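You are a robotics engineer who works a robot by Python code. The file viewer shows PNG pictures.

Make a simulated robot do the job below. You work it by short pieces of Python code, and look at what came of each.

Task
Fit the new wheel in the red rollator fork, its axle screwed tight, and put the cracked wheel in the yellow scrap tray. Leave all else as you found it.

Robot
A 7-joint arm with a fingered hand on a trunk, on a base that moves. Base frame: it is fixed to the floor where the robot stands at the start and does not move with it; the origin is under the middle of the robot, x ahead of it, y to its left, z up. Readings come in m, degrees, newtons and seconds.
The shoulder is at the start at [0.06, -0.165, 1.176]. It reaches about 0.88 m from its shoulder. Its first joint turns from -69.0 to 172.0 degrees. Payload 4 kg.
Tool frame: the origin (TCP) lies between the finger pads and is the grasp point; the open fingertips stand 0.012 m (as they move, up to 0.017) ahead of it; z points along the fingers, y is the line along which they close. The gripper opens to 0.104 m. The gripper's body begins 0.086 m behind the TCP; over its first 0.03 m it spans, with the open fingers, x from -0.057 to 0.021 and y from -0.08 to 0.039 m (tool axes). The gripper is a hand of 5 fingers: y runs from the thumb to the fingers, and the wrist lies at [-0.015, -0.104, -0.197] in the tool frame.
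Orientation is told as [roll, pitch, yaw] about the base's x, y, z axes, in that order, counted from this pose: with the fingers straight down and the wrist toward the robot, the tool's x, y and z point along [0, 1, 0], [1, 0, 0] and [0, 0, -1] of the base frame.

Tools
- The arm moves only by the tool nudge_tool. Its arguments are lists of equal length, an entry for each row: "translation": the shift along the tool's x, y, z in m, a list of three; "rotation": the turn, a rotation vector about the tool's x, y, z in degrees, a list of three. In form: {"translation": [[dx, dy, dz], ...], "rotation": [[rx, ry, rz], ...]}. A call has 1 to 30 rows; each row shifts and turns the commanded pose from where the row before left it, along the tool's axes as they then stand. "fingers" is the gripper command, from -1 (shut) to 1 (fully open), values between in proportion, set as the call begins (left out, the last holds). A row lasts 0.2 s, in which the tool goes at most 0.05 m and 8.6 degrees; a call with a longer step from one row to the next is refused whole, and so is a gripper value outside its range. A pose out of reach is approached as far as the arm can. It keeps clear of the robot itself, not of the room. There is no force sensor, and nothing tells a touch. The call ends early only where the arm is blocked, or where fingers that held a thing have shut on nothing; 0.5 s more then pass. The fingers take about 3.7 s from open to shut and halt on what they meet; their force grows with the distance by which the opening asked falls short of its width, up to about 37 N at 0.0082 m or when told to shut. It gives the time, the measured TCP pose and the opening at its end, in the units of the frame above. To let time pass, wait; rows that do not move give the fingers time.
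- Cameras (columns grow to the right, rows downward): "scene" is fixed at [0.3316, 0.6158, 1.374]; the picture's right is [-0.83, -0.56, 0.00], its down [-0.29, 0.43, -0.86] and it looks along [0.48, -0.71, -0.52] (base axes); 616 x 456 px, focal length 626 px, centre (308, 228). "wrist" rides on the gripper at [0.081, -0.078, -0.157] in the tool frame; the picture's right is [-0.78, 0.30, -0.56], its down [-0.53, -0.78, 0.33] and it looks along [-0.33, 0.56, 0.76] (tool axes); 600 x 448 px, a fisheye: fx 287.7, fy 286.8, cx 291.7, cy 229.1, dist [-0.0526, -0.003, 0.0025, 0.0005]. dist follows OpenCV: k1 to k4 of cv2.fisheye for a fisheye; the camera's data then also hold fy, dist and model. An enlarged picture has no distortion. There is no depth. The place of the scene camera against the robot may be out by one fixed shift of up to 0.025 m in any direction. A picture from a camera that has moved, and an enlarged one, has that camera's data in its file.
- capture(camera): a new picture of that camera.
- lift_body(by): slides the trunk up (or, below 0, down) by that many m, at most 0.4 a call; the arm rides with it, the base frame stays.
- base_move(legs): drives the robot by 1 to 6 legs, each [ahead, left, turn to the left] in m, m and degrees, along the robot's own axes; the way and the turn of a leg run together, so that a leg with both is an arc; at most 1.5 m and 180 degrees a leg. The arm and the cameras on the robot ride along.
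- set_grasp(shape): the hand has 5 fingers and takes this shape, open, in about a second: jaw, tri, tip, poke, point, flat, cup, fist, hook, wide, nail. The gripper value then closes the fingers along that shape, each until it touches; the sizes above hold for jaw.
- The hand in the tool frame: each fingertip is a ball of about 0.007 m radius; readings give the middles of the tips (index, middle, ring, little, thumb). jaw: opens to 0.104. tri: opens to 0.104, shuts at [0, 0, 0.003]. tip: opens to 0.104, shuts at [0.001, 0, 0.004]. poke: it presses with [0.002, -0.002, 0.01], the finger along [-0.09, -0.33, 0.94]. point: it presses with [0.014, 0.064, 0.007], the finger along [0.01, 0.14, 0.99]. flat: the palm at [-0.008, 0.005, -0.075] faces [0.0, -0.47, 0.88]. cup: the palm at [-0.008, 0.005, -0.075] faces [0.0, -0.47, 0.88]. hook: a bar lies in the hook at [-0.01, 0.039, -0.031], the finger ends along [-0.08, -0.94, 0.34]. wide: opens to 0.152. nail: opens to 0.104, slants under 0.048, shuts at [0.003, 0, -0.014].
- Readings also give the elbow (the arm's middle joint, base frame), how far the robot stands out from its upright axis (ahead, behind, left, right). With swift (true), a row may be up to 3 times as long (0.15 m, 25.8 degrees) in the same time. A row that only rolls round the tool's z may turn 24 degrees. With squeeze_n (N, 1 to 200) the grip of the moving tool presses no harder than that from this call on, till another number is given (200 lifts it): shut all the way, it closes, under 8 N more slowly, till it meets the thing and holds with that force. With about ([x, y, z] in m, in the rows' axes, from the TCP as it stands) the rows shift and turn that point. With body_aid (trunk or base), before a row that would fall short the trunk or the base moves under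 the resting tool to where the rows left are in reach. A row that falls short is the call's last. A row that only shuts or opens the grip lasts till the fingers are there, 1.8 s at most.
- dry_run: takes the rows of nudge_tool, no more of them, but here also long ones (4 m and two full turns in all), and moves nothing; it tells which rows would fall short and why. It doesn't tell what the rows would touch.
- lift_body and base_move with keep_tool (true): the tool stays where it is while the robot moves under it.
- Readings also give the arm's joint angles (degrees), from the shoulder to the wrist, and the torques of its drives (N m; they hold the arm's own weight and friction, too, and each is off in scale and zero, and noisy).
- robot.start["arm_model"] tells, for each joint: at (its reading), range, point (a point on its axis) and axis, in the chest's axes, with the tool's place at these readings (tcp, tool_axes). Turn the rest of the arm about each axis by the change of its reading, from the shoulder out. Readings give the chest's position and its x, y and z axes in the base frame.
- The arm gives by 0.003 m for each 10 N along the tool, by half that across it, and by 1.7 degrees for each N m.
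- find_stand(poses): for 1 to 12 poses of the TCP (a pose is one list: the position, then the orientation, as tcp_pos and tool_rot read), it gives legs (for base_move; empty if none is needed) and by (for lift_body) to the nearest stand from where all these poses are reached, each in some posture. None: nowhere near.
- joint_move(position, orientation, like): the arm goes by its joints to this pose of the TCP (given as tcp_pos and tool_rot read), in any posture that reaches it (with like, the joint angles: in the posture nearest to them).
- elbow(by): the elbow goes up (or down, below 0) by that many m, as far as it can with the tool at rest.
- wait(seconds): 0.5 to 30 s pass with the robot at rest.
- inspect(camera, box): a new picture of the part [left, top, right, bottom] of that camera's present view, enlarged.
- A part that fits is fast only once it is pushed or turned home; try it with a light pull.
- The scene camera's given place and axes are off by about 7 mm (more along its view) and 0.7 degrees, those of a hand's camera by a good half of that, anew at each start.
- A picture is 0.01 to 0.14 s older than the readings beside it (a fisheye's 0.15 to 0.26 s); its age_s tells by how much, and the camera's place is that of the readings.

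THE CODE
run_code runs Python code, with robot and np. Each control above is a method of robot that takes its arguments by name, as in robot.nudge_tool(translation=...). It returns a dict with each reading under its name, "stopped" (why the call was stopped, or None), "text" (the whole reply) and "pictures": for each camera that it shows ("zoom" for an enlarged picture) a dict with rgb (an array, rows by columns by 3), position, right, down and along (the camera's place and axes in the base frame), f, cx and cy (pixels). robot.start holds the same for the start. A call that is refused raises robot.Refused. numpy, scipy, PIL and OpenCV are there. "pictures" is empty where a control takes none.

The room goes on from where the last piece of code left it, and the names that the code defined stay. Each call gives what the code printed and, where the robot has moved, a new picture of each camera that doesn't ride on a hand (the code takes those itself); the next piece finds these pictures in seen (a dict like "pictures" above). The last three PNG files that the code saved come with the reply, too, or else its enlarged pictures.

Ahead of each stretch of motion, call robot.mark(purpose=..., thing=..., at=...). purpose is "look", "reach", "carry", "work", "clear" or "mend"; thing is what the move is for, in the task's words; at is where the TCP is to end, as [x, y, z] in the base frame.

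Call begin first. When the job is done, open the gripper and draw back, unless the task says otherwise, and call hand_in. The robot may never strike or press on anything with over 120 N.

Request:
begin()

```text
The code runs in /workdir/runs/start0.
t: 0.0
tcp_pos: [0.5221, 0.0057, 1.0211]
tool_rot: [0.1, 0.0, 0.0]
opening: 0.1036
shape: jaw
fingertips: [[0.0059, 0.0579, 0.003], [-0.0113, 0.0588, 0.0037], [-0.0274, 0.0589, -0.0001], [-0.0438, 0.0567, -0.0194], [0.0003, -0.0592, 0.0021]]
joint angles: [75.7, 26.9, -66.1, 114.6, -132.9, 103.1, -107.4]
joint torques: [16.72, -0.02, 8.39, 2.02, -0.66, -0.34, -0.29]
elbow: [0.3641, -0.3021, 1.1072]
trunk travel left (down, up): [-0.671, 0.239]
robot x, y, heading: [-0.0024, -0.0003, 0.1]
stands out: [0.598, 0.24, 0.24, 0.376]
chest position: [0.0036, -0.0017, 1.1748]
chest axes: [[1.0, 0.0, -0.0028], [0.0, 1.0, 0.0017], [0.0028, -0.0017, 1.0]]
at 0 s; pictures: scene
```

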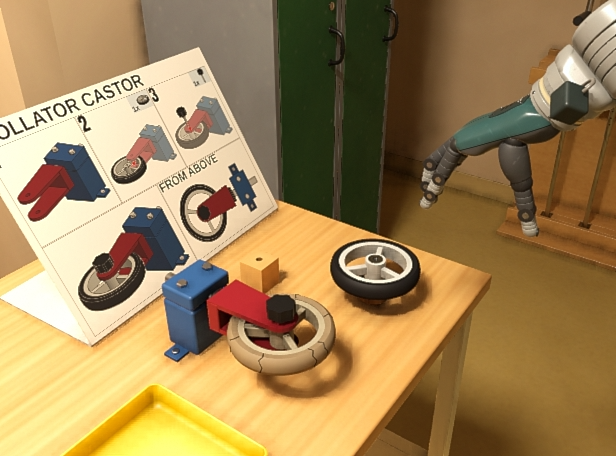

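```python
from PIL import Image
import json
print({k:v for k,v in robot.start.items() if k not in ('pictures',)})
def save(p,name,s=1):
    im=Image.fromarray(p['rgb'])
    if s!=1: im=im.resize((int(im.width*s),int(im.height*s)),Image.LANCZOS)
    im.save(name)
sc=robot.start['pictures']['scene']
print({k:v for k,v in sc.items() if k!='rgb'})
z=robot.inspect(camera='scene',box=[150,230,360,390]); save(z['pictures']['zoom'],'a.png'); print(z['text'])
print({k:v for k,v in z['pictures']['zoom'].items() if k!='rgb'}, z['pictures']['zoom']['rgb'].shape)
z=robot.inspect(camera='scene',box=[0,40,300,340]); save(z['pictures']['zoom'],'b.png')
w=robot.capture(camera='wrist'); save(w['pictures']['wrist'],'c.png')
print({k:v for k,v in w['pictures']['wrist'].items() if k!='rgb'})
```

```text
{'stopped': None, 'text': 't: 0.0\ntcp_pos: [0.5221, 0.0057, 1.0211]\ntool_rot: [0.1, 0.0, 0.0]\nopening: 0.1036\nshape: jaw\nfingertips: [[0.0059, 0.0579, 0.003], [-0.0113, 0.0588, 0.0037], [-0.0274, 0.0589, -0.0001], [-0.0438, 0.0567, -0.0194], [0.0003, -0.0592, 0.0021]]\njoint angles: [75.7, 26.9, -66.1, 114.6, -132.9, 103.1, -107.4]\njoint torques: [16.72, -0.02, 8.39, 2.02, -0.66, -0.34, -0.29]\nelbow: [0.3641, -0.3021, 1.1072]\ntrunk travel left (down, up): [-0.671, 0.239]\nrobot x, y, heading: [-0.0024, -0.0003, 0.1]\nstands out: [0.598, 0.24, 0.24, 0.376]\nchest position: [0.0036, -0.0017, 1.1748]\nchest axes: [[1.0, 0.0, -0.0028], [0.0, 1.0, 0.0017], [0.0028, -0.0017, 1.0]]', 't': 0.0, 'tcp_pos': [0.5221, 0.0057, 1.0211], 'tool_rot': [0.1, 0.0, 0.0], 'opening': 0.1036, 'shape': 'jaw', 'fingertips': [[0.0059, 0.0579, 0.003], [-0.0113, 0.0588, 0.0037], [-0.0274, 0.0589, -0.0001], [-0.0438, 0.0567, -0.0194], [0.0003, -0.0592, 0.0021]], 'joint angles': [75.7, 26.9, -66.1, 114.6, -132.9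, 103.1, -107.4], 'joint torques': [16.72, -0.02, 8.39, 2.02, -0.66, -0.34, -0.29], 'elbow': [0.3641, -0.3021, 1.1072], 'trunk travel left (down, up)': [-0.671, 0.239], 'robot x, y, heading': [-0.0024, -0.0003, 0.1], 'stands out': [0.598, 0.24, 0.24, 0.376], 'chest position': [0.0036, -0.0017, 1.1748], 'chest axes': [[1.0, 0.0, -0.0028], [0.0, 1.0, 0.0017], [0.0028, -0.0017, 1.0]], 'arm_model': {'at': [75.66, 26.91, -66.06, 114.64, -132.92, 103.14, -107.41], 'range': [[-66.0, 170.0], [-23.0, 147.0], [-147.0, 147.0], [2.0, 144.0], [-164.0, 164.0], [-115.0, 115.0], [-172.0, 172.0]], 'point': [[0.0567, -0.093, 0.0002], [0.0567, -0.163, 0.0003], [0.1449, -0.2092, -0.0219], [0.3607, -0.3007, -0.0678], [0.3902, -0.2069, -0.033], [0.4108, -0.0045, 0.0442], [0.4441, -0.0046, 0.0005]], 'axis': [[0.0, -1.0, 0.0017], [-0.2449, -0.0016, -0.9695], [0.8646, -0.4529, -0.2176], [0.0458, -0.3603, 0.9317], [0.0944, 0.9301, 0.355], [-0.7594, 0.2979, -0.5784], [0.6054, -0.002, -0.7959]], 'slides': [False, False, False, False, False, False, False], 'tcp': [0.5161, 0.01, -0.1526], 'tool_axes': [[0.0001, 1.0, -0.0025], [1.0, -0.0001, 0.0045], [0.0045, -0.0025, -1.0]]}}
{'position': array([0.3316, 0.6158, 1.374 ]), 'right': array([-0.8299, -0.5579,  0.    ]), 'down': array([-0.2878,  0.4281, -0.8567]), 'along': array([ 0.4779, -0.7109, -0.5159]), 'f': 626.4, 'cx': 308.0, 'cy': 228.0, 'age_s': 0.025}
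2.85 times; it has an f, cx and cy of its own
{'position': array([0.3316, 0.6158, 1.374 ]), 'right': array([-0.8299, -0.5579,  0.    ]), 'down': array([-0.2878,  0.4281, -0.8567]), 'along': array([ 0.4779, -0.7109, -0.5159]), 'f': 1785.3, 'cx': 459.1, 'cy': -5.7, 'age_s': 0.025} (456, 616, 3)
{'position': array([0.4448, 0.0881, 1.1788]), 'right': array([ 0.2962, -0.7762,  0.5567]), 'down': array([-0.7764, -0.535 , -0.3329]), 'along': array([ 0.5563, -0.3336, -0.7611]), 'f': 287.7, 'cx': 291.7, 'cy': 229.1, 'fy': 286.8, 'dist': array([-0.0526, -0.003 ,  0.0025,  0.0005]), 'model': 'fisheye', 'age_s': 0.223}
at 0 s; pictures: a.png, b.png, c.png
```

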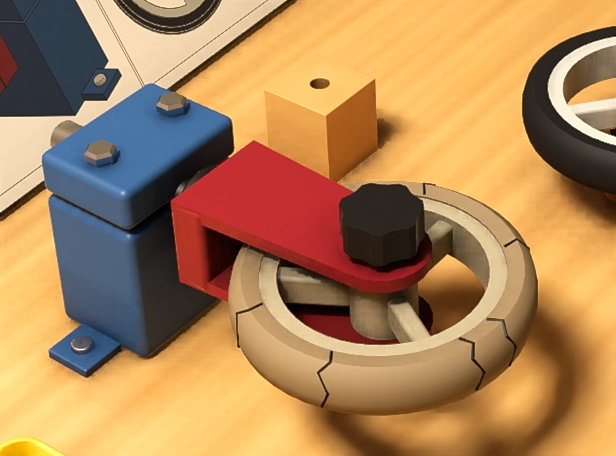

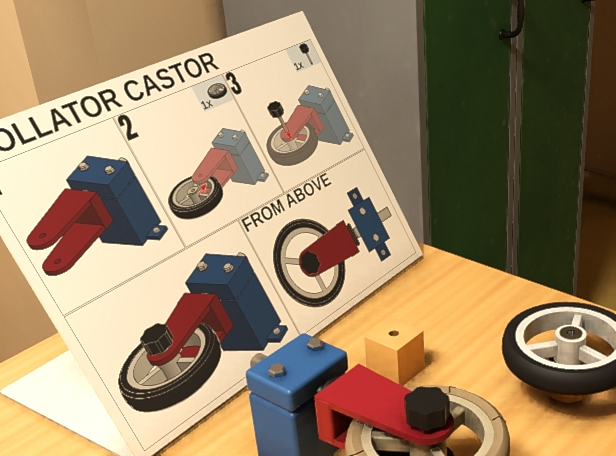

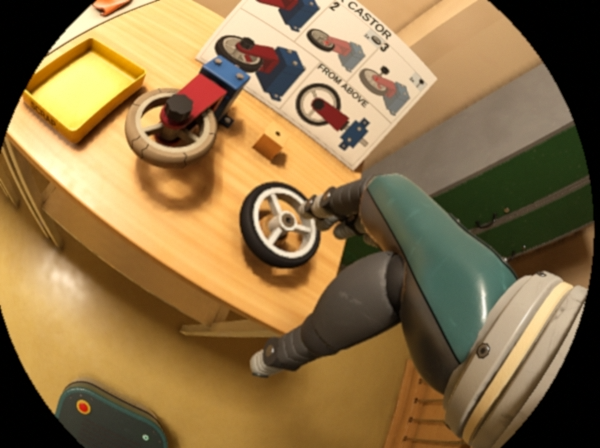

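```python
P={}
def insp(cam,box,name):
    z=robot.inspect(camera=cam,box=box); p=z['pictures']['zoom']; P[name]=p; save(p,name+'.png'); print(name,z['text'],{k:(np.round(v,4).tolist() if not isinstance(v,str) else v) for k,v in p.items() if k!='rgb'},p['rgb'].shape); return p
P['w0']=w['pictures']['wrist']; P['s0']=sc
insp('wrist',[110,45,270,185],'w0a')
insp('wrist',[220,165,350,280],'w0b')
insp('scene',[315,220,435,320],'s0b')
```

```text
w0a 2.33 times; it has an f, cx and cy of its own {'position': [0.4448, 0.0881, 1.1788], 'right': [0.2962, -0.7762, 0.5567], 'down': [-0.7764, -0.535, -0.3329], 'along': [0.5563, -0.3336, -0.7611], 'f': 670.7, 'cx': 651.1, 'cy': 682.9, 'age_s': 0.223} (600, 600, 3)
w0b 4.43 times; it has an f, cx and cy of its own {'position': [0.4448, 0.0881, 1.1788], 'right': [0.2962, -0.7762, 0.5567], 'down': [-0.7764, -0.535, -0.3329], 'along': [0.5563, -0.3336, -0.7611], 'f': 1274.1, 'cx': 332.1, 'cy': 331.5, 'age_s': 0.223} (600, 600, 3)
s0b 4.56 times; it has an f, cx and cy of its own {'position': [0.3316, 0.6158, 1.374], 'right': [-0.8299, -0.5579, 0.0], 'down': [-0.2878, 0.4281, -0.8567], 'along': [0.4779, -0.7109, -0.5159], 'f': 2856.5, 'cx': 2.5, 'cy': 36.5, 'age_s': 0.025} (456, 616, 3)
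at 0 s; pictures: w0a.png, w0b.png, s0b.png
```

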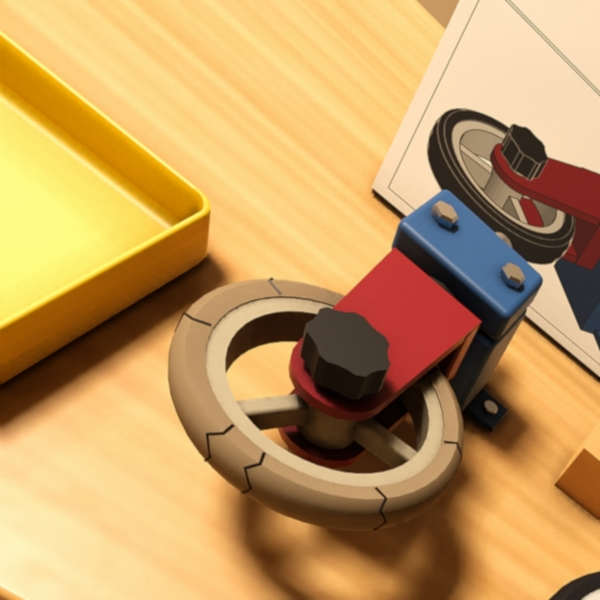

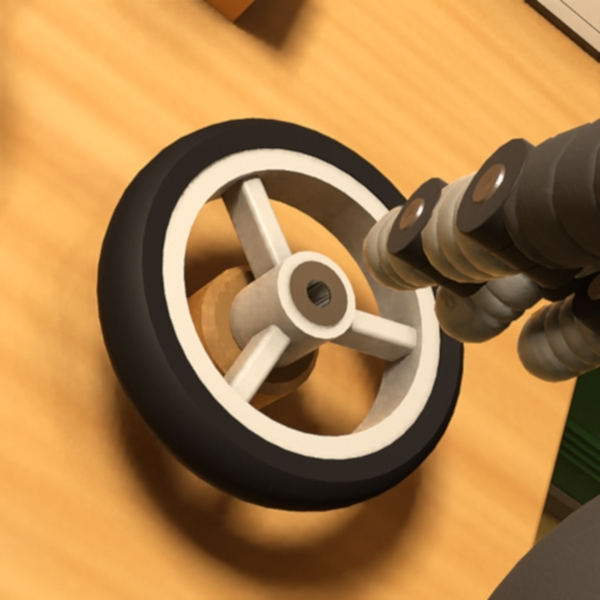

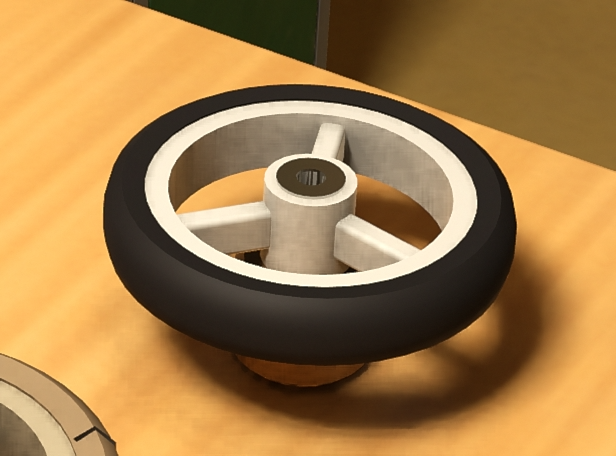

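```python
insp('scene',[150,55,250,165],'s0c')
insp('scene',[85,80,185,195],'s0d')
insp('wrist',[10,25,160,155],'w0c')
```

```text
s0c 4.15 times; it has an f, cx and cy of its own {'position': [0.3316, 0.6158, 1.374], 'right': [-0.8299, -0.5579, 0.0], 'down': [-0.2878, 0.4281, -0.8567], 'along': [0.4779, -0.7109, -0.5159], 'f': 2596.8, 'cx': 755.7, 'cy': 717.2, 'age_s': 0.025} (456, 616, 3)
s0d 3.97 times; it has an f, cx and cy of its own {'position': [0.3316, 0.6158, 1.374], 'right': [-0.8299, -0.5579, 0.0], 'down': [-0.2878, 0.4281, -0.8567], 'along': [0.4779, -0.7109, -0.5159], 'f': 2483.9, 'cx': 994.0, 'cy': 586.9, 'age_s': 0.025} (456, 616, 3)
w0c 1.12 times; it has an f, cx and cy of its own {'position': [0.4448, 0.0881, 1.1788], 'right': [0.2962, -0.7762, 0.5567], 'down': [-0.7764, -0.535, -0.3329], 'along': [0.5563, -0.3336, -0.7611], 'f': 323.6, 'cx': 693.8, 'cy': 693.8, 'age_s': 0.223} (600, 600, 3)
at 0 s; pictures: s0c.png, s0d.png, w0c.png
```

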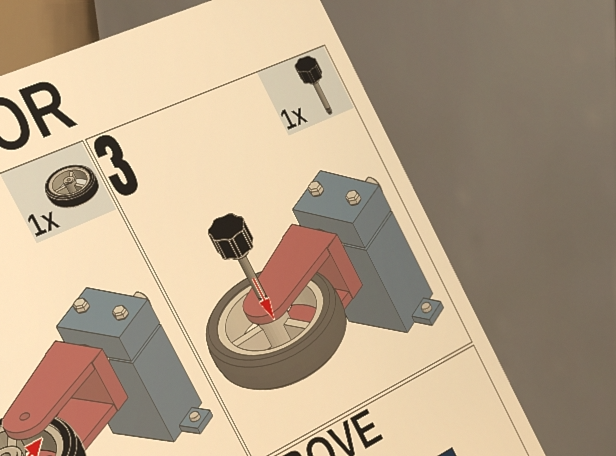

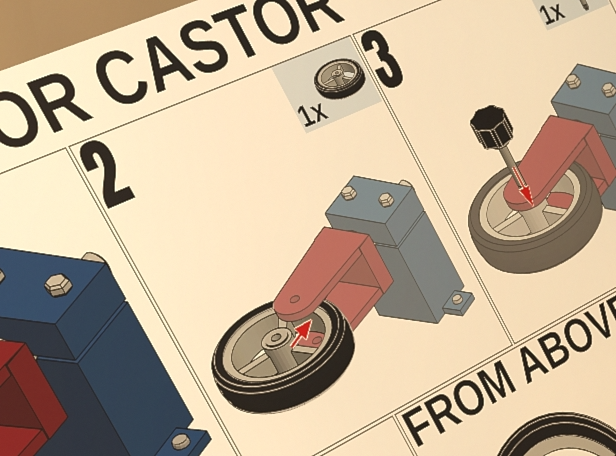

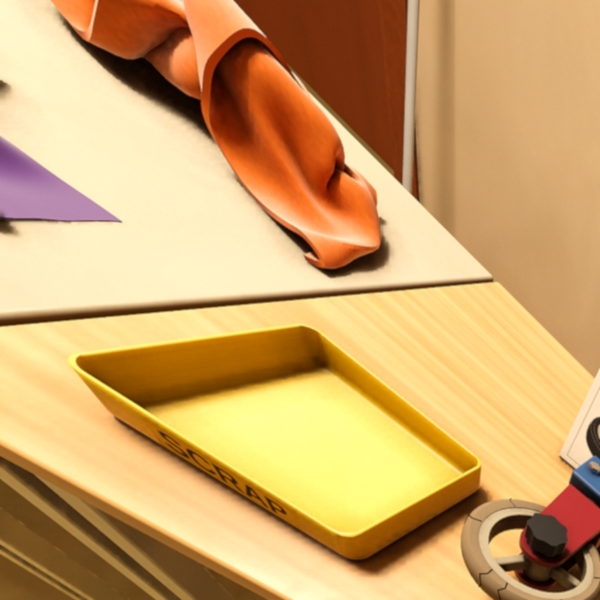

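```python
import cv2
def ray(p,u,v):
    if p.get('model')=='fisheye':
        K=np.array([[p['f'],0,p['cx']],[0,p['fy'],p['cy']],[0,0,1.]])
        x,y=cv2.fisheye.undistortPoints(np.array([[[u,v]]],float),K,np.array(p['dist'],float))[0,0]
    else:
        x=(u-p['cx'])/p['f']; y=(v-p['cy'])/p['f']
    d=np.array(p['along'])+x*np.array(p['right'])+y*np.array(p['down'])
    return np.array(p['position'],float), d/np.linalg.norm(d)
def proj(p,X):
    X=np.atleast_2d(np.array(X,float)); d=X-np.array(p['position'])
    c=np.stack([d@np.array(p['right']),d@np.array(p['down']),d@np.array(p['along'])],1)
    if p.get('model')=='fisheye':
        r=np.hypot(c[:,0],c[:,1]); th=np.arctan2(r,c[:,2]); k=p['dist']
        td=th*(1+k[0]*th**2+k[1]*th**4+k[2]*th**6+k[3]*th**8)
        o=np.stack([p['cx']+p['f']*td*c[:,0]/r,p['cy']+p['fy']*td*c[:,1]/r],1)
    else:
        o=np.stack([p['cx']+p['f']*c[:,0]/c[:,2],p['cy']+p['f']*c[:,1]/c[:,2]],1)
    return o if len(o)>1 else o[0]
def tri(obs):
    A=np.zeros((3,3));b=np.zeros(3);R=[]
    for p,u,v in obs:
        o,d=ray(p,u,v);M=np.eye(3)-np.outer(d,d);A+=M;b+=M@o;R.append((o,M))
    X=np.linalg.solve(A,b)
    return X,[round(float(np.linalg.norm(M@(X-o))),4) for o,M in R]
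def onz(p,u,v,z):
    o,d=ray(p,u,v); return o+d*(z-o[2])/d[2]
insp('scene',[225,270,335,355],'s0e')
insp('wrist',[150,70,230,150],'w0d')
insp('wrist',[240,115,300,175],'w0e')
```

```text
s0e 5.36 times; it has an f, cx and cy of its own {'position': [0.3316, 0.6158, 1.374], 'right': [-0.8299, -0.5579, 0.0], 'down': [-0.2878, 0.4281, -0.8567], 'along': [0.4779, -0.7109, -0.5159], 'f': 3360.6, 'cx': 458.2, 'cy': -225.3, 'age_s': 0.025} (456, 616, 3)
w0d 4.86 times; it has an f, cx and cy of its own {'position': [0.4448, 0.0881, 1.1788], 'right': [0.2962, -0.7762, 0.5567], 'down': [-0.7764, -0.535, -0.3329], 'along': [0.5563, -0.3336, -0.7611], 'f': 1398.9, 'cx': 903.9, 'cy': 1005.2, 'age_s': 0.223} (600, 600, 3)
w0e 7.78 times; it has an f, cx and cy of its own {'position': [0.4448, 0.0881, 1.1788], 'right': [0.2962, -0.7762, 0.5567], 'down': [-0.7764, -0.535, -0.3329], 'along': [0.5563, -0.3336, -0.7611], 'f': 2238.2, 'cx': 482.5, 'cy': 995.5, 'age_s': 0.223} (600, 600, 3)
at 0 s; pictures: s0e.png, w0d.png, w0e.png
```

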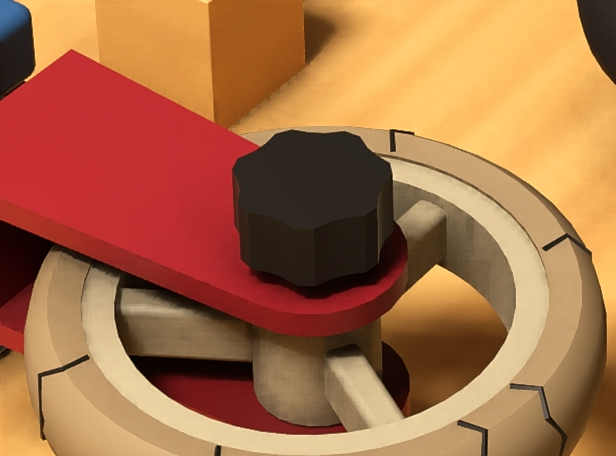

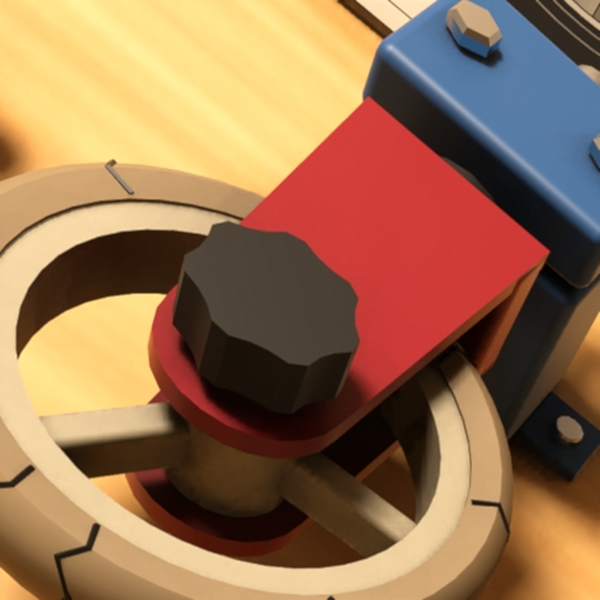

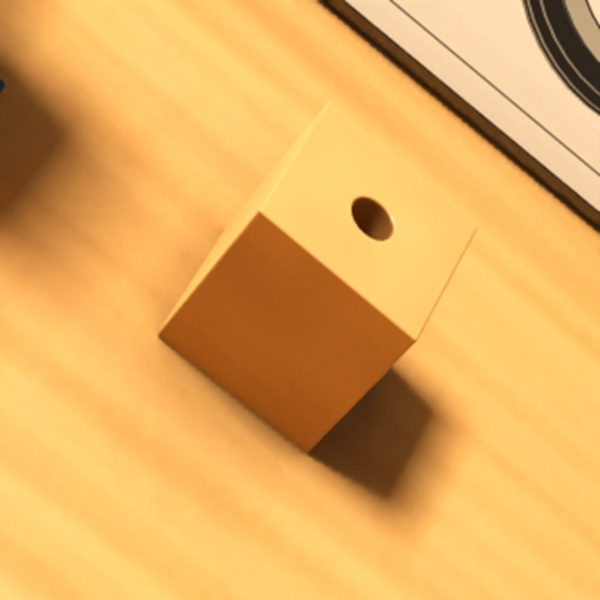

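```python
insp('scene',[150,230,360,390],'s0a')
pts={
'hole':[('s0a',320,83),('w0e',372,218)],
'b_near':[('s0a',329,113),('w0e',259,211)],
'b_right':[('s0a',375,78),('w0e',416,341)],
'b_left':[('s0a',265,92),('w0e',329,102)],
'b_near_bot':[('s0e',215,127),('w0e',159,335)],
'b_right_bot':[('s0e',305,66),('w0e',309,452)],
'fork-y':[('s0a',254,141),('w0d',548,251)],
'fork+y':[('s0a',172,199),('w0d',369,97)],
'bolt-y':[('s0a',172,101),('w0a',513,273)],
'bolt+y':[('s0a',100,150),('w0a',445,211)],
'newhole':[('s0b',311,177),('w0b',319,293)],
'knob':[('s0e',312,178),('w0d',270,293)],
}
for k,v in pts.items():
    X,e=tri([(P[n],a,b) for n,a,b in v]); print(k,X.round(4),e)
insp('scene',[380,40,616,260],'s0h')
```

```text
s0a 2.85 times; it has an f, cx and cy of its own {'position': [0.3316, 0.6158, 1.374], 'right': [-0.8299, -0.5579, 0.0], 'down': [-0.2878, 0.4281, -0.8567], 'along': [0.4779, -0.7109, -0.5159], 'f': 1785.3, 'cx': 459.1, 'cy': -5.7, 'age_s': 0.025} (456, 616, 3)
hole [0.8035 0.0399 0.8783] [0.0023, 0.0023]
b_near [0.7831 0.0593 0.8793] [0.0023, 0.0023]
b_right [0.7836 0.0207 0.8781] [0.0023, 0.0023]
b_left [0.824  0.0585 0.8764] [0.0029, 0.0029]
b_near_bot [0.7844 0.0591 0.8365] [0.0017, 0.0017]
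b_right_bot [0.7839 0.0207 0.8348] [0.003, 0.003]
fork-y [0.7588 0.142  0.9226] [0.003, 0.003]
fork+y [0.7607 0.1927 0.9224] [0.0028, 0.0028]
bolt-y [0.802  0.1452 0.9282] [0.0024, 0.0024]
bolt+y [0.804  0.1889 0.9276] [0.0028, 0.0028]
newhole [ 0.6536 -0.0251  0.8994] [0.0032, 0.0032]
knob [0.6705 0.1694 0.9415] [0.003, 0.003]
s0h 2.07 times; it has an f, cx and cy of its own {'position': [0.3316, 0.6158, 1.374], 'right': [-0.8299, -0.5579, 0.0], 'down': [-0.2878, 0.4281, -0.8567], 'along': [0.4779, -0.7109, -0.5159], 'f': 1298.4, 'cx': -22.4, 'cy': 389.7, 'age_s': 0.025} (456, 616, 3)
at 0 s; pictures: s0a.png, s0h.png
```

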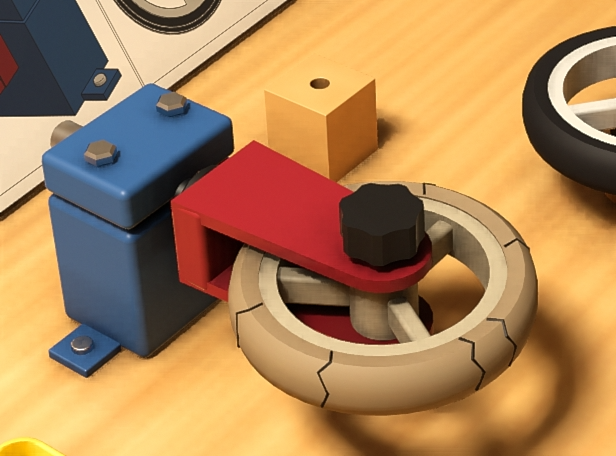

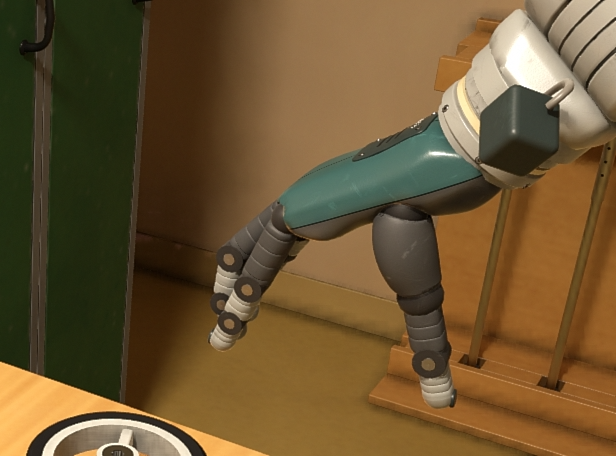

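```python
from scipy.spatial.transform import Rotation as Rot
from PIL import ImageDraw
R0=np.array([[0,1,0],[1,0,0],[0,0,-1.]]).T
def Rof(rpy): return Rot.from_euler('xyz',rpy,degrees=True).as_matrix()@R0
def rpyof(R): return Rot.from_matrix(R@R0.T).as_euler('xyz',degrees=True)
st=robot.start
def tips(r): return np.array(r['tcp_pos'])+np.array(r['fingertips'])@Rof(r['tool_rot']).T
T=tips(st); print(T)
def overlay(p,name,points=(),circles=(),lines=(),s=1):
    im=Image.fromarray(p['rgb']).convert('RGB')
    if s!=1: im=im.resize((int(im.width*s),int(im.height*s)),Image.LANCZOS)
    d=ImageDraw.Draw(im)
    for X in points:
        u,v=(proj(p,X)+0.5)*s-0.5; d.line([u-4,v,u+4,v],fill=(0,255,255)); d.line([u,v-4,u,v+4],fill=(0,255,255))
    for L in lines:
        q=(proj(p,L)+0.5)*s-0.5; d.line([tuple(x) for x in q],fill=(0,255,0))
    for c,r in circles:
        a=np.linspace(0,2*np.pi,73); q=(proj(p,np.array(c)+r*np.stack([np.cos(a),np.sin(a),0*a],1))+0.5)*s-0.5
        d.line([tuple(x) for x in q],fill=(0,255,0))
    im.save(name)
def ball(p,X,r=0.007):
    d=X-np.array(p['position']); d/=np.linalg.norm(d); a=np.cross(d,[0,0,1]); a/=np.linalg.norm(a); b=np.cross(d,a)
    t=np.linspace(0,2*np.pi,37); return X+r*(np.outer(np.cos(t),a)+np.outer(np.sin(t),b))
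p=insp('scene',[405,150,555,250],'s0t'); overlay(p,'s0t.png',T,lines=[ball(p,x) for x in T],s=1.5)
p=insp('wrist',[290,175,370,255],'w0t'); overlay(p,'w0t.png',T,lines=[ball(p,x) for x in T])
p=insp('wrist',[235,325,305,395],'w0u'); overlay(p,'w0u.png',T,lines=[ball(p,x) for x in T])
```

```text
[[ 0.58        0.01160523  1.0181103 ]
 [ 0.5809     -0.00559353  1.01738028]
 [ 0.581      -0.02170013  1.02115218]
 [ 0.5788     -0.03813379  1.04042353]
 [ 0.4629      0.00600366  1.01900053]]
s0t 4.11 times; it has an f, cx and cy of its own {'position': [0.3316, 0.6158, 1.374], 'right': [-0.8299, -0.5579, 0.0], 'down': [-0.2878, 0.4281, -0.8567], 'along': [0.4779, -0.7109, -0.5159], 'f': 2572.5, 'cx': -398.3, 'cy': 343.0, 'age_s': 0.025} (456, 616, 3)
w0t 7.18 times; it has an f, cx and cy of its own {'position': [0.4448, 0.0881, 1.1788], 'right': [0.2962, -0.7762, 0.5567], 'down': [-0.7764, -0.535, -0.3329], 'along': [0.5563, -0.3336, -0.7611], 'f': 2067.0, 'cx': 11.8, 'cy': 407.1, 'age_s': 0.223} (600, 600, 3)
w0u 6.29 times; it has an f, cx and cy of its own {'position': [0.4448, 0.0881, 1.1788], 'right': [0.2962, -0.7762, 0.5567], 'down': [-0.7764, -0.535, -0.3329], 'along': [0.5563, -0.3336, -0.7611], 'f': 1808.2, 'cx': 461.4, 'cy': -632.5, 'age_s': 0.223} (600, 600, 3)
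at 0 s; pictures: s0t.png, w0t.png, w0u.png
```

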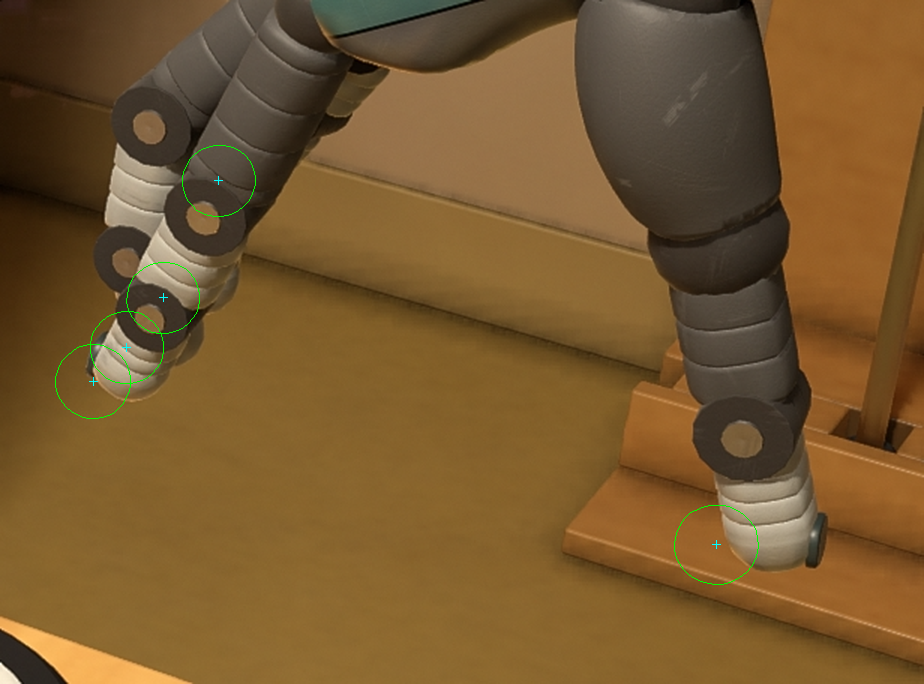

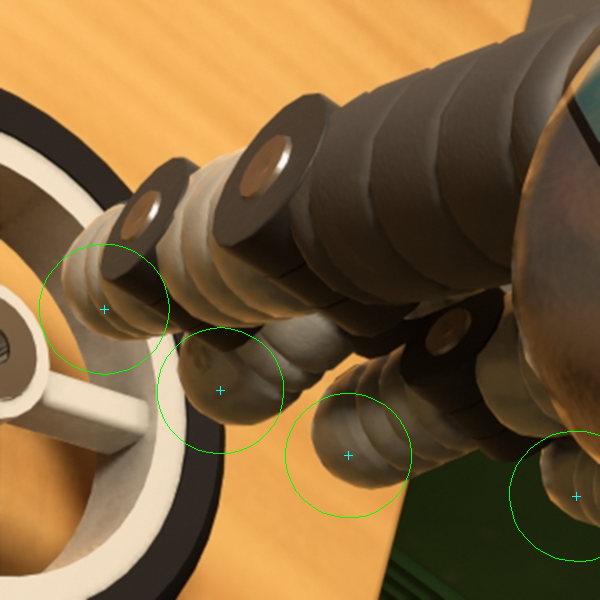

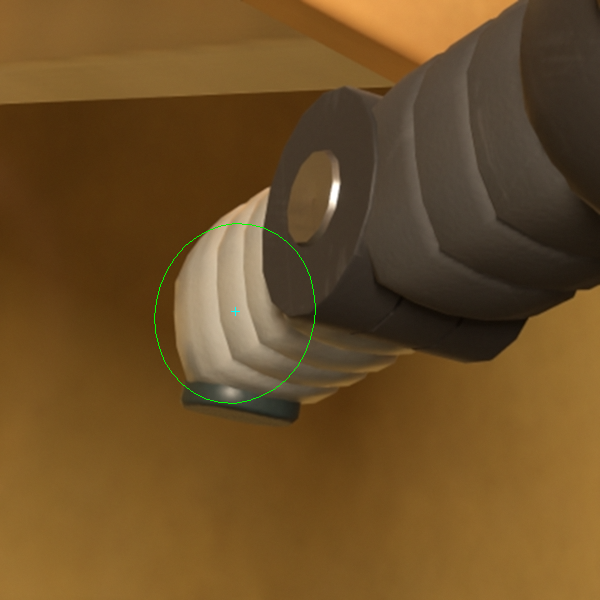

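```python
zt=0.836
print('table corner',onz(P['s0'],491,275,zt),'edge',onz(P['s0'],368,455,zt))
print('table edge w',onz(P['w0'],100,228,zt),onz(P['w0'],250,318,zt))
for uv in [(70,356),(305,325),(481,464),(350,535)]: print('tray rim',onz(P['w0c'],*uv,zt+0.03))
print('tray',tri([(P['s0'],156,384),(P['w0c'],481,464)]), tri([(P['s0'],266,449),(P['w0c'],350,535)]))
def enh(p,name,g=0.5,s=1.5):
    a=(255*(p['rgb']/255.)**g).astype(np.uint8); im=Image.fromarray(a); im=im.resize((int(im.width*s),int(im.height*s)),Image.LANCZOS); im.save(name)
p=insp('wrist',[155,85,203,133],'w0k'); enh(p,'w0k.png')
p=insp('scene',[232,280,334,356],'s0k'); enh(p,'s0k.png')
def rows_to(pos0,Rc,poses):
    tr=[];ro=[];p=np.array(pos0,float)
    for X,R in poses:
        tr.append((Rc.T@(np.array(X)-p)).tolist()); ro.append(Rot.from_matrix(Rc.T@R).as_rotvec(degrees=True).tolist()); p=np.array(X,float); Rc=R
    return tr,ro
K=np.array([0.668,0.168,0.932])
for sgn in (1,-1):
    poses=[(K,Rof([0,0,0]))]+[(K,Rof([0,0,sgn*10*i])) for i in range(1,25)]
    tr,ro=rows_to(st['tcp_pos'],Rof(st['tool_rot']),poses)
    d=robot.dry_run(translation=tr,rotation=ro); print(sgn,d['text'])
```

```text
table corner [ 0.5299067  -0.16476928  0.836     ] edge [0.52308169 0.21918044 0.836     ]
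table edge w [0.534896  0.1731543 0.836    ] [ 0.53791023 -0.05188326  0.836     ]
tray rim [0.61222886 0.45021887 0.866     ]
tray rim [0.76793183 0.44798901 0.866     ]
tray rim [0.76535523 0.28360498 0.866     ]
tray rim [0.60857006 0.28632266 0.866     ]
tray (array([0.76320737, 0.28457891, 0.86237518]), [0.0041, 0.0041]) (array([0.60631305, 0.28771062, 0.86199601]), [0.0039, 0.0039])
w0k 7.78 times; it has an f, cx and cy of its own {'position': [0.4448, 0.0881, 1.1788], 'right': [0.2962, -0.7762, 0.5567], 'down': [-0.7764, -0.535, -0.3329], 'along': [0.5563, -0.3336, -0.7611], 'f': 2238.2, 'cx': 1337.1, 'cy': 1408.5, 'age_s': 0.223} (600, 600, 3)
s0k 6.00 times; it has an f, cx and cy of its own {'position': [0.3316, 0.6158, 1.374], 'right': [-0.8299, -0.5579, 0.0], 'down': [-0.2878, 0.4281, -0.8567], 'along': [0.4779, -0.7109, -0.5159], 'f': 3758.5, 'cx': 458.0, 'cy': -312.0, 'age_s': 0.025} (456, 616, 3)
1 would fall short: row 7, 8, 9, 10, 11, 12, 13, 14, 15, 16, 17, 18, 19, 20, 21, 22, 23, 24, 25 (row 7: joint 7 at its end (1 is at the shoulder); short by 0.001 m and 13.0 degrees; no clear posture reaches the last pose from here; it does with the base 0.141 m ahead and 0.141 to the left; with body_aid the robot looks for a place from which the rows are in reach)
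fingertips at the last pose, as now bent (base frame): [[0.643, 0.116, 0.929], [0.628, 0.124, 0.928], [0.613, 0.133, 0.932], [0.601, 0.142, 0.951], [0.696, 0.221, 0.93]]
-1 would fall short: row 6, 7, 8, 9, 10, 11, 12, 13, 14, 15, 16, 17, 18, 19, 20, 21, 22, 23, 24, 25 (row 6: joint 2 at its end (1 is at the shoulder); short by 0.001 m and 9.0 degrees; no clear posture reaches the last pose from here; it does with the base 0.2 m ahead and 0.0 to the left; with body_aid the robot looks for a place from which the rows are in reach)
fingertips at the last pose, as now bent (base frame): [[0.632, 0.217, 0.929], [0.647, 0.226, 0.928], [0.661, 0.235, 0.932], [0.675, 0.241, 0.951], [0.696, 0.119, 0.93]]
at 0 s; pictures: scene, w0k.png, s0k.png
```

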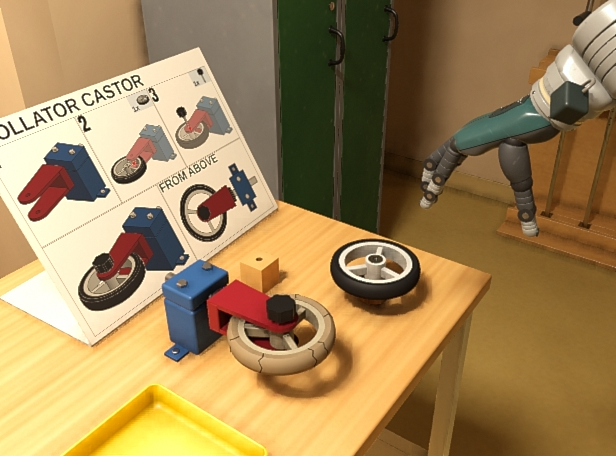

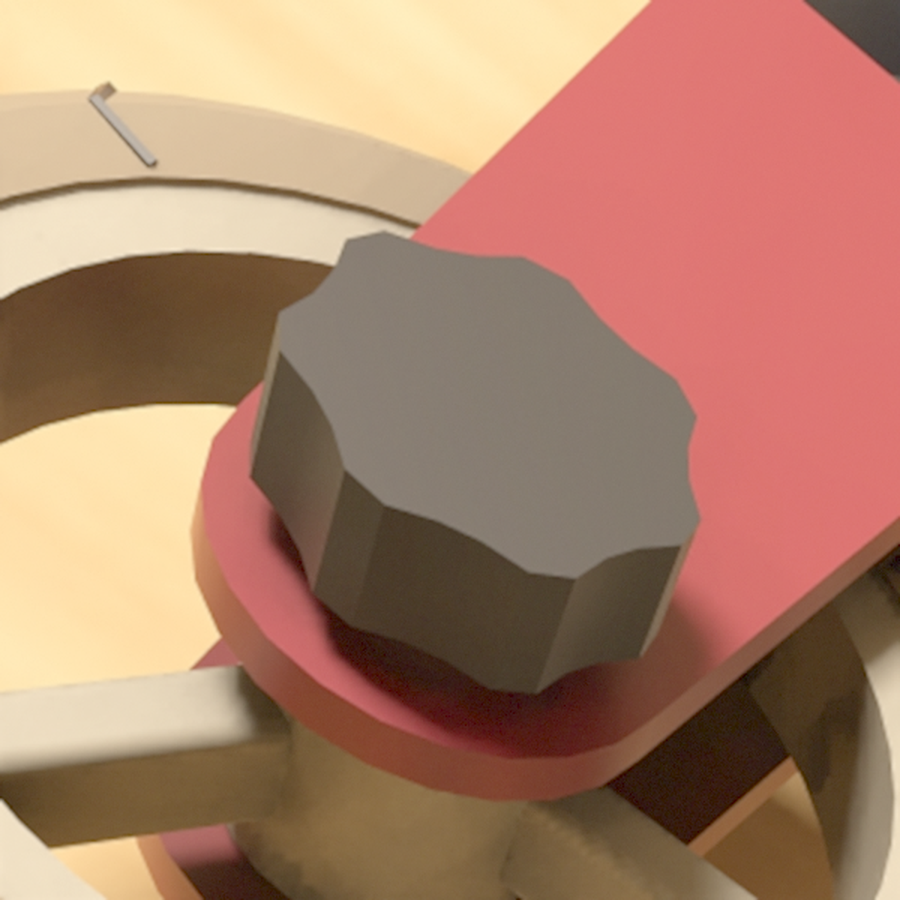

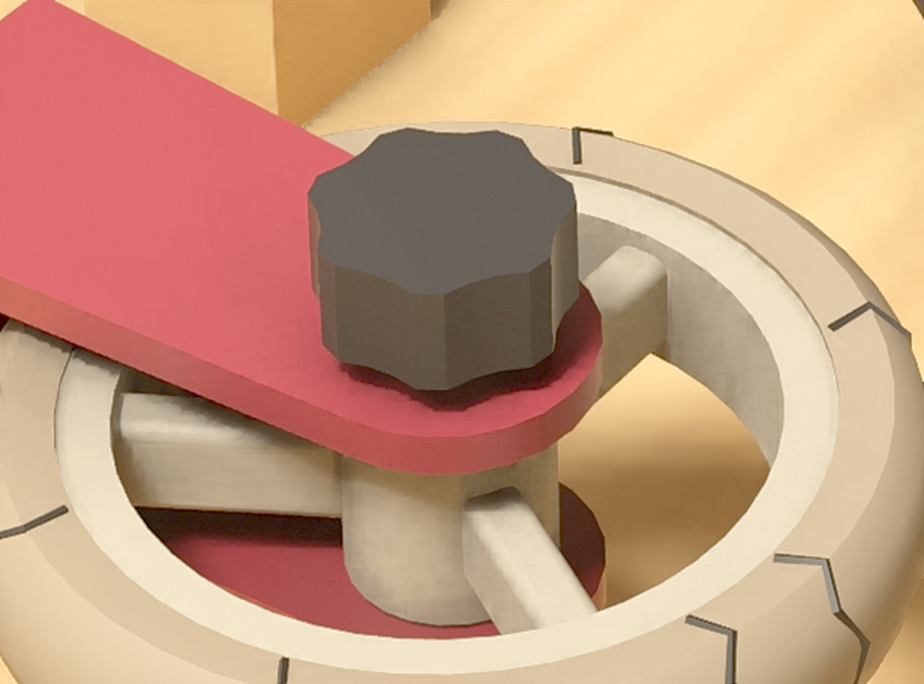

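```python
am=st['arm_model']; q0=np.array(am['at']); AX=np.array(am['axis']); AX/=np.linalg.norm(AX,axis=1)[:,None]; PT=np.array(am['point']); RG=np.array(am['range'])
tcp0=np.array(am['tcp']); TA=np.array(am['tool_axes']).T
def rod(a,t):
    Kx=np.array([[0,-a[2],a[1]],[a[2],0,-a[0]],[-a[1],a[0],0]]); return np.eye(3)+np.sin(t)*Kx+(1-np.cos(t))*Kx@Kx
def fk(q):
    R=np.eye(3);t=np.zeros(3);ax=[];pt=[]
    for i in range(7):
        ax.append(R@AX[i]);pt.append(R@PT[i]+t)
        Ri=rod(AX[i],np.radians(q[i]-q0[i])); t=t+R@(PT[i]-Ri@PT[i]); R=R@Ri
    p=R@tcp0+t; ax=np.array(ax);pt=np.array(pt)
    J=np.vstack([np.cross(ax,p-pt).T,ax.T])
    return p,R@TA,J,pt
def ik(q,X,R,it=40):
    q=q.copy()
    for k in range(it):
        p,Rc,J,pt=fk(q); M=R@Rc.T
        e=np.r_[X-p,0.3*0.5*np.array([M[2,1]-M[1,2],M[0,2]-M[2,0],M[1,0]-M[0,1]])]
        if np.linalg.norm(e)<2e-4 and np.trace(M)>2.9: return q,True
        Jw=J.copy();Jw[3:]*=0.3
        free=np.ones(7,bool)
        for _ in range(3):
            Jf=Jw*free; dq=np.degrees(Jf.T@np.linalg.solve(Jf@Jf.T+1e-4*np.eye(6),e))
            bad=((q+dq<RG[:,0])&(q<=RG[:,0]+1e-6))|((q+dq>RG[:,1])&(q>=RG[:,1]-1e-6))
            if not bad.any(): break
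            free&=~bad
        m=np.abs(dq).max()
        if m>15: dq*=15/m
        q=np.clip(q+dq,RG[:,0],RG[:,1])
    return q,False
def sweep(chest,X,verbose=False):
    q=q0.copy(); Xc=np.array(X)-chest
    for s in np.linspace(0,1,8)[1:]:
        q,ok=ik(q,tcp0+(Xc-tcp0)*s,R0)
    if not ok: return None
    out=[]
    for sg in (-1,1):
        qq=q.copy();y=0
        while abs(y)<250:
            q2,ok=ik(qq,Xc,Rof([0,0,y+sg*10]))
            if not ok or np.abs(q2-qq).max()>35: break
            qq=q2;y+=sg*10
            if verbose: print(y,qq.round(0),(fk(qq)[3][3]+chest).round(2))
        out.append(y)
    return out
ch=np.array(st['chest position'])
print(sweep(ch,K,True))
for dz in (-0.1,0,0.1,0.2):
    for dx in (0,0.1,0.2):
        print(dz,dx,[sweep(ch+[dx,dy,dz],K) for dy in (0,0.1,0.2,0.3,0.4,0.5)])
```

```text
-10 [  77.   -9.  -75.   54. -145.   83. -110.] [ 0.39 -0.1   1.1 ]
-20 [  77.  -12.  -75.   49. -147.   87. -102.] [ 0.38 -0.07  1.11]
-30 [  78.  -17.  -74.   41. -149.   90.  -96.] [ 0.37 -0.05  1.12]
-40 [  81.  -23.  -77.   29. -145.   91.  -89.] [ 0.36 -0.01  1.13]
10 [  76.   -3.  -74.   60. -139.   73. -128.] [ 0.39 -0.13  1.1 ]
20 [  75.   -1.  -73.   61. -134.   68. -139.] [ 0.39 -0.14  1.1 ]
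30 [  75.    1.  -72.   60. -128.   64. -151.] [ 0.39 -0.15  1.1 ]
40 [  75.    1.  -71.   58. -121.   62. -165.] [ 0.39 -0.15  1.09]
[-40, 40]
-0.1 0 [[-40, 40], [-70, 40], [-100, 30], [-110, 30], [-120, 20], [-120, 10]]
-0.1 0.1 [[-70, 60], [-120, 50], [-250, 50], [-250, 40], [-250, 20], [-170, 10]]
-0.1 0.2 [[-100, 70], [-250, 60], [-250, 60], [-250, 40], [-250, 30], [-250, 10]]
0 0 [[-40, 40], [-70, 40], [-100, 40], [-110, 30], [-120, 20], [-120, 10]]
0 0.1 [[-70, 60], [-130, 50], [-250, 50], [-250, 40], [-250, 30], [-250, 10]]
0 0.2 [[-250, 70], [-250, 70], [-250, 60], [-250, 40], [-250, 30], [-250, 20]]
0.1 0 [[-30, 40], [-60, 40], [-90, 30], [-110, 30], [-110, 20], [-110, 10]]
0.1 0.1 [[-60, 60], [-120, 50], [-250, 50], [-250, 40], [-250, 30], [-250, 10]]
0.1 0.2 [[-100, 70], [-250, 70], [-250, 60], [-250, 50], [-250, 30], [-250, 20]]
0.2 0 [[-10, 30], [-50, 40], [-70, 30], [-90, 30], [-100, 20], [-90, 0]]
0.2 0.1 [[-50, 60], [-90, 50], [-130, 50], [-190, 40], [-170, 30], [-160, 10]]
0.2 0.2 [[-80, 70], [-250, 90], [-250, 70], [-250, 60], [-250, 40], [-250, 20]]
at 0 s; pictures: none, as the robot has not moved
```

```python
np.set_printoptions(suppress=True,linewidth=160)
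print(sweep(ch+[0.19,0.18,0.03],K,True))
print(robot.find_stand(poses=[list(K)+[0,0,y] for y in (50,0,-60,-120,-180,150)])['text'])
sq=lambda c,h:np.array([[c[0]+a*h,c[1]+b*h,0] for a,b in [(-1,-1),(0,-1),(1,-1),(1,-.5),(1,0),(1,.5),(1,1),(.5,1),(0,1),(-1,1)]])
overlay(P['w0'],'o.png',lines=[sq((0.19,0.18),0.24),sq((0,0),0.24)],s=1.6)
```

```text
-10 [  62.   30.  -75.  122. -148.  103.  -93.] [ 0.52 -0.14  1.07]
-20 [  61.   27.  -74.  120. -150.  111.  -85.] [ 0.53 -0.12  1.06]
-30 [  66.   25.  -79.  117. -145.  115.  -73.] [ 0.54 -0.11  1.08]
-40 [  76.   23.  -89.  113. -134.  114.  -56.] [ 0.56 -0.1   1.13]
-50 [  80.   20.  -93.  110. -125.  115.  -44.] [ 0.57 -0.08  1.15]
-60 [  84.   17.  -97.  106. -117.  115.  -34.] [ 0.58 -0.07  1.17]
-70 [  86.   15.  -99.  102. -110.  115.  -25.] [ 0.58 -0.05  1.18]
-80 [  88.   13. -100.   97. -104.  115.  -17.] [ 0.59 -0.04  1.19]
-90 [  89.   12. -101.   93.  -97.  115.   -9.] [ 0.59 -0.03  1.19]
-100 [  89.   11. -102.   89.  -92.  115.   -2.] [ 0.59 -0.03  1.2 ]
-110 [  89.   10. -102.   85.  -87.  115.    5.] [ 0.59 -0.03  1.2 ]
-120 [  88.   10. -101.   81.  -82.  115.   12.] [ 0.59 -0.02  1.19]
-130 [  87.   10. -100.   78.  -78.  115.   20.] [ 0.59 -0.03  1.19]
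-140 [ 86.  11. -98.  76. -75. 114.  27.] [ 0.59 -0.03  1.18]
-150 [ 86.  12. -97.  74. -71. 113.  35.] [ 0.59 -0.04  1.18]
-160 [ 85.  14. -96.  73. -68. 110.  42.] [ 0.58 -0.05  1.17]
-170 [ 84.  16. -94.  73. -66. 108.  50.] [ 0.58 -0.06  1.17]
-180 [ 84.  18. -93.  73. -63. 104.  58.] [ 0.58 -0.07  1.17]
-190 [ 83.  20. -92.  75. -61. 100.  66.] [ 0.57 -0.08  1.17]
-200 [ 82.  23. -91.  77. -60.  95.  74.] [ 0.57 -0.1   1.16]
-210 [ 82.  26. -91.  79. -59.  89.  82.] [ 0.56 -0.12  1.16]
-220 [ 82.  29. -90.  83. -59.  83.  90.] [ 0.55 -0.13  1.16]
-230 [ 81.  32. -90.  86. -60.  77.  98.] [ 0.55 -0.15  1.16]
-240 [ 81.  35. -91.  90. -62.  70. 107.] [ 0.54 -0.17  1.16]
-250 [ 82.  38. -92.  95. -64.  64. 117.] [ 0.53 -0.18  1.17]
10 [  63.   37.  -75.  124. -144.   87. -110.] [ 0.5  -0.18  1.08]
20 [  64.   40.  -75.  123. -140.   79. -120.] [ 0.5  -0.19  1.09]
30 [  64.   43.  -76.  122. -135.   71. -131.] [ 0.49 -0.2   1.1 ]
40 [  66.   45.  -76.  120. -128.   65. -143.] [ 0.49 -0.21  1.1 ]
50 [  67.   46.  -77.  118. -119.   59. -157.] [ 0.48 -0.21  1.11]
60 [  68.   46.  -78.  115. -110.   56. -172.] [ 0.48 -0.22  1.12]
[-250, 60]
legs: [[0.225, 0.15, 0.0]]
by: 0.0
at 0 s; pictures: scene, o.png
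```

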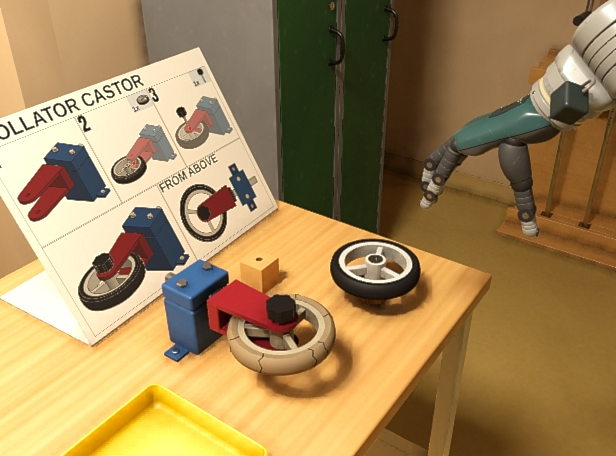

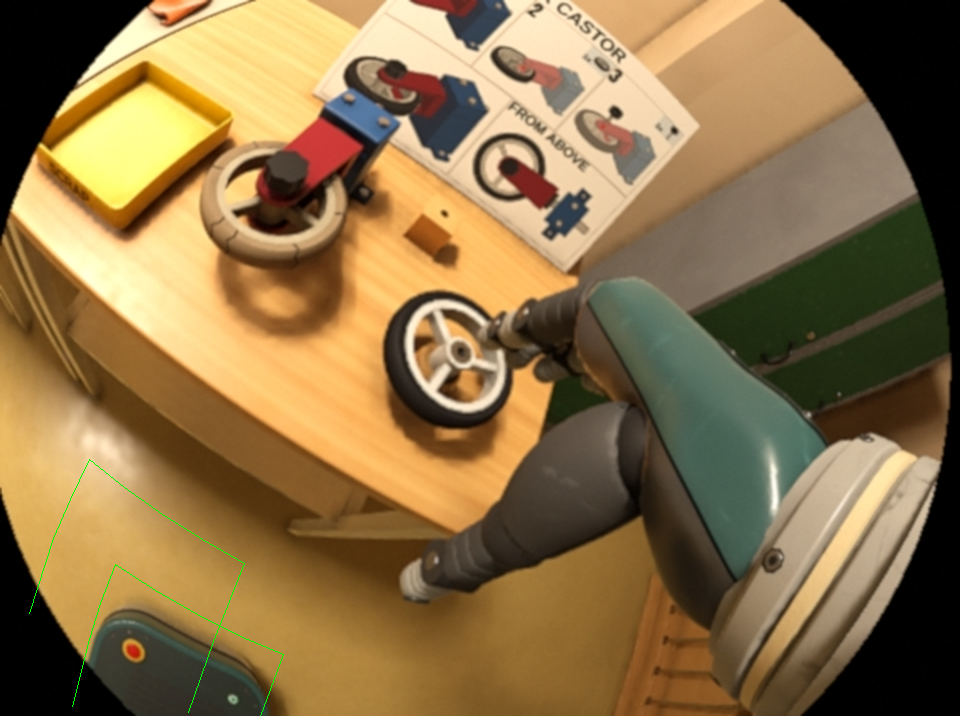

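```python
LOG=[]
def show(r):
    global cur
    cur=r; LOG.append({k:v for k,v in r.items() if k not in('pictures','text')})
    print('t',r['t'],'pos',r['tcp_pos'],'rot',r['tool_rot'],'open',r['opening'],'stop',r['stopped']); print('  q',r['joint angles'],'tau',r['joint torques'],'elbow',r['elbow'],'chest',r['chest position']); return r
def insp(cam,box,name,sv=True):
    z=robot.inspect(camera=cam,box=[int(round(b)) for b in box]); p=z['pictures']['zoom']; p['cam']=cam; p['tcp']=np.array(cur['tcp_pos']); p['rot']=np.array(cur['tool_rot']); P[name]=p
    if sv: save(p,name+'.png')
    return p
def cap(name,cam='wrist',sv=True):
    p=robot.capture(camera=cam)['pictures'][cam]; p['cam']=cam; p['tcp']=np.array(cur['tcp_pos']); p['rot']=np.array(cur['tool_rot']); P[name]=p
    if sv: save(p,name+'.png',1.5)
    return p
for n,p in P.items():
    p['cam']='wrist' if n[0]=='w' else 'scene'; p['tcp']=np.array(st['tcp_pos']); p['rot']=np.array(st['tool_rot'])
cur=st
insp('wrist',[200,0,440,175],'w0card',False); insp('scene',[0,40,300,340],'s0card',False)
robot.mark(purpose='reach',thing='axle',at=[0.712,0.171,1.021])
r=show(robot.base_move(legs=[[0.19,0.165,0]])); print(r['text'])
cap('w1')
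for sgn in (1,-1):
    poses=[(K,Rof([0,0,0]))]+[(K,Rof([0,0,sgn*10*i])) for i in range(1,28)]
    tr,ro=rows_to(cur['tcp_pos'],Rof(cur['tool_rot']),poses)
    d=robot.dry_run(translation=tr,rotation=ro); print(sgn,d['text'])
```

```text
t 2.3 pos [0.7167, 0.1724, 1.0211] rot [0.1, 0.0, 0.0] open 0.1036 stop None
  q [75.7, 26.8, -66.0, 114.5, -132.8, 103.1, -107.5] tau [16.51, 0.15, 8.31, 2.43, -0.66, -0.21, -0.22] elbow [0.5559, -0.1342, 1.1036] chest [0.198, 0.1635, 1.1762]
t: 2.3
tcp_pos: [0.7167, 0.1724, 1.0211]
tool_rot: [0.1, 0.0, 0.0]
opening: 0.1036
shape: jaw
fingertips: [[0.0059, 0.0579, 0.003], [-0.0113, 0.0588, 0.0037], [-0.0274, 0.0589, -0.0001], [-0.0438, 0.0567, -0.0194], [0.0003, -0.0592, 0.0021]]
joint angles: [75.7, 26.8, -66.0, 114.5, -132.8, 103.1, -107.5]
joint torques: [16.51, 0.15, 8.31, 2.43, -0.66, -0.21, -0.22]
elbow: [0.5559, -0.1342, 1.1036]
trunk travel left (down, up): [-0.671, 0.239]
robot x, y, heading: [0.1905, 0.1602, 0.1]
stands out: [0.599, 0.24, 0.24, 0.376]
chest position: [0.198, 0.1635, 1.1762]
chest axes: [[1.0, -0.0001, -0.003], [0.0001, 1.0, 0.0015], [0.003, -0.0015, 1.0]]
1 would fall short: row 8, 9, 10, 11, 12, 13, 14, 15, 16, 17, 18, 19, 20, 21, 22, 23, 24, 25, 26 (row 8: joint 7 at its end (1 is at the shoulder); short by 0.001 m and 4.0 degrees; another posture of the arm reaches the last pose; with body_aid the robot looks for a place from which the rows are in reach)
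fingertips at the last pose, as now bent (base frame): [[0.672, 0.11, 0.93], [0.655, 0.109, 0.929], [0.638, 0.109, 0.933], [0.623, 0.111, 0.952], [0.666, 0.227, 0.931]]
-1 every row is in reach
fingertips at the last pose, as now bent (base frame): [[0.66, 0.226, 0.93], [0.677, 0.227, 0.929], [0.694, 0.227, 0.933], [0.709, 0.225, 0.952], [0.666, 0.109, 0.931]]
at 2 s; pictures: scene, w1.png
```

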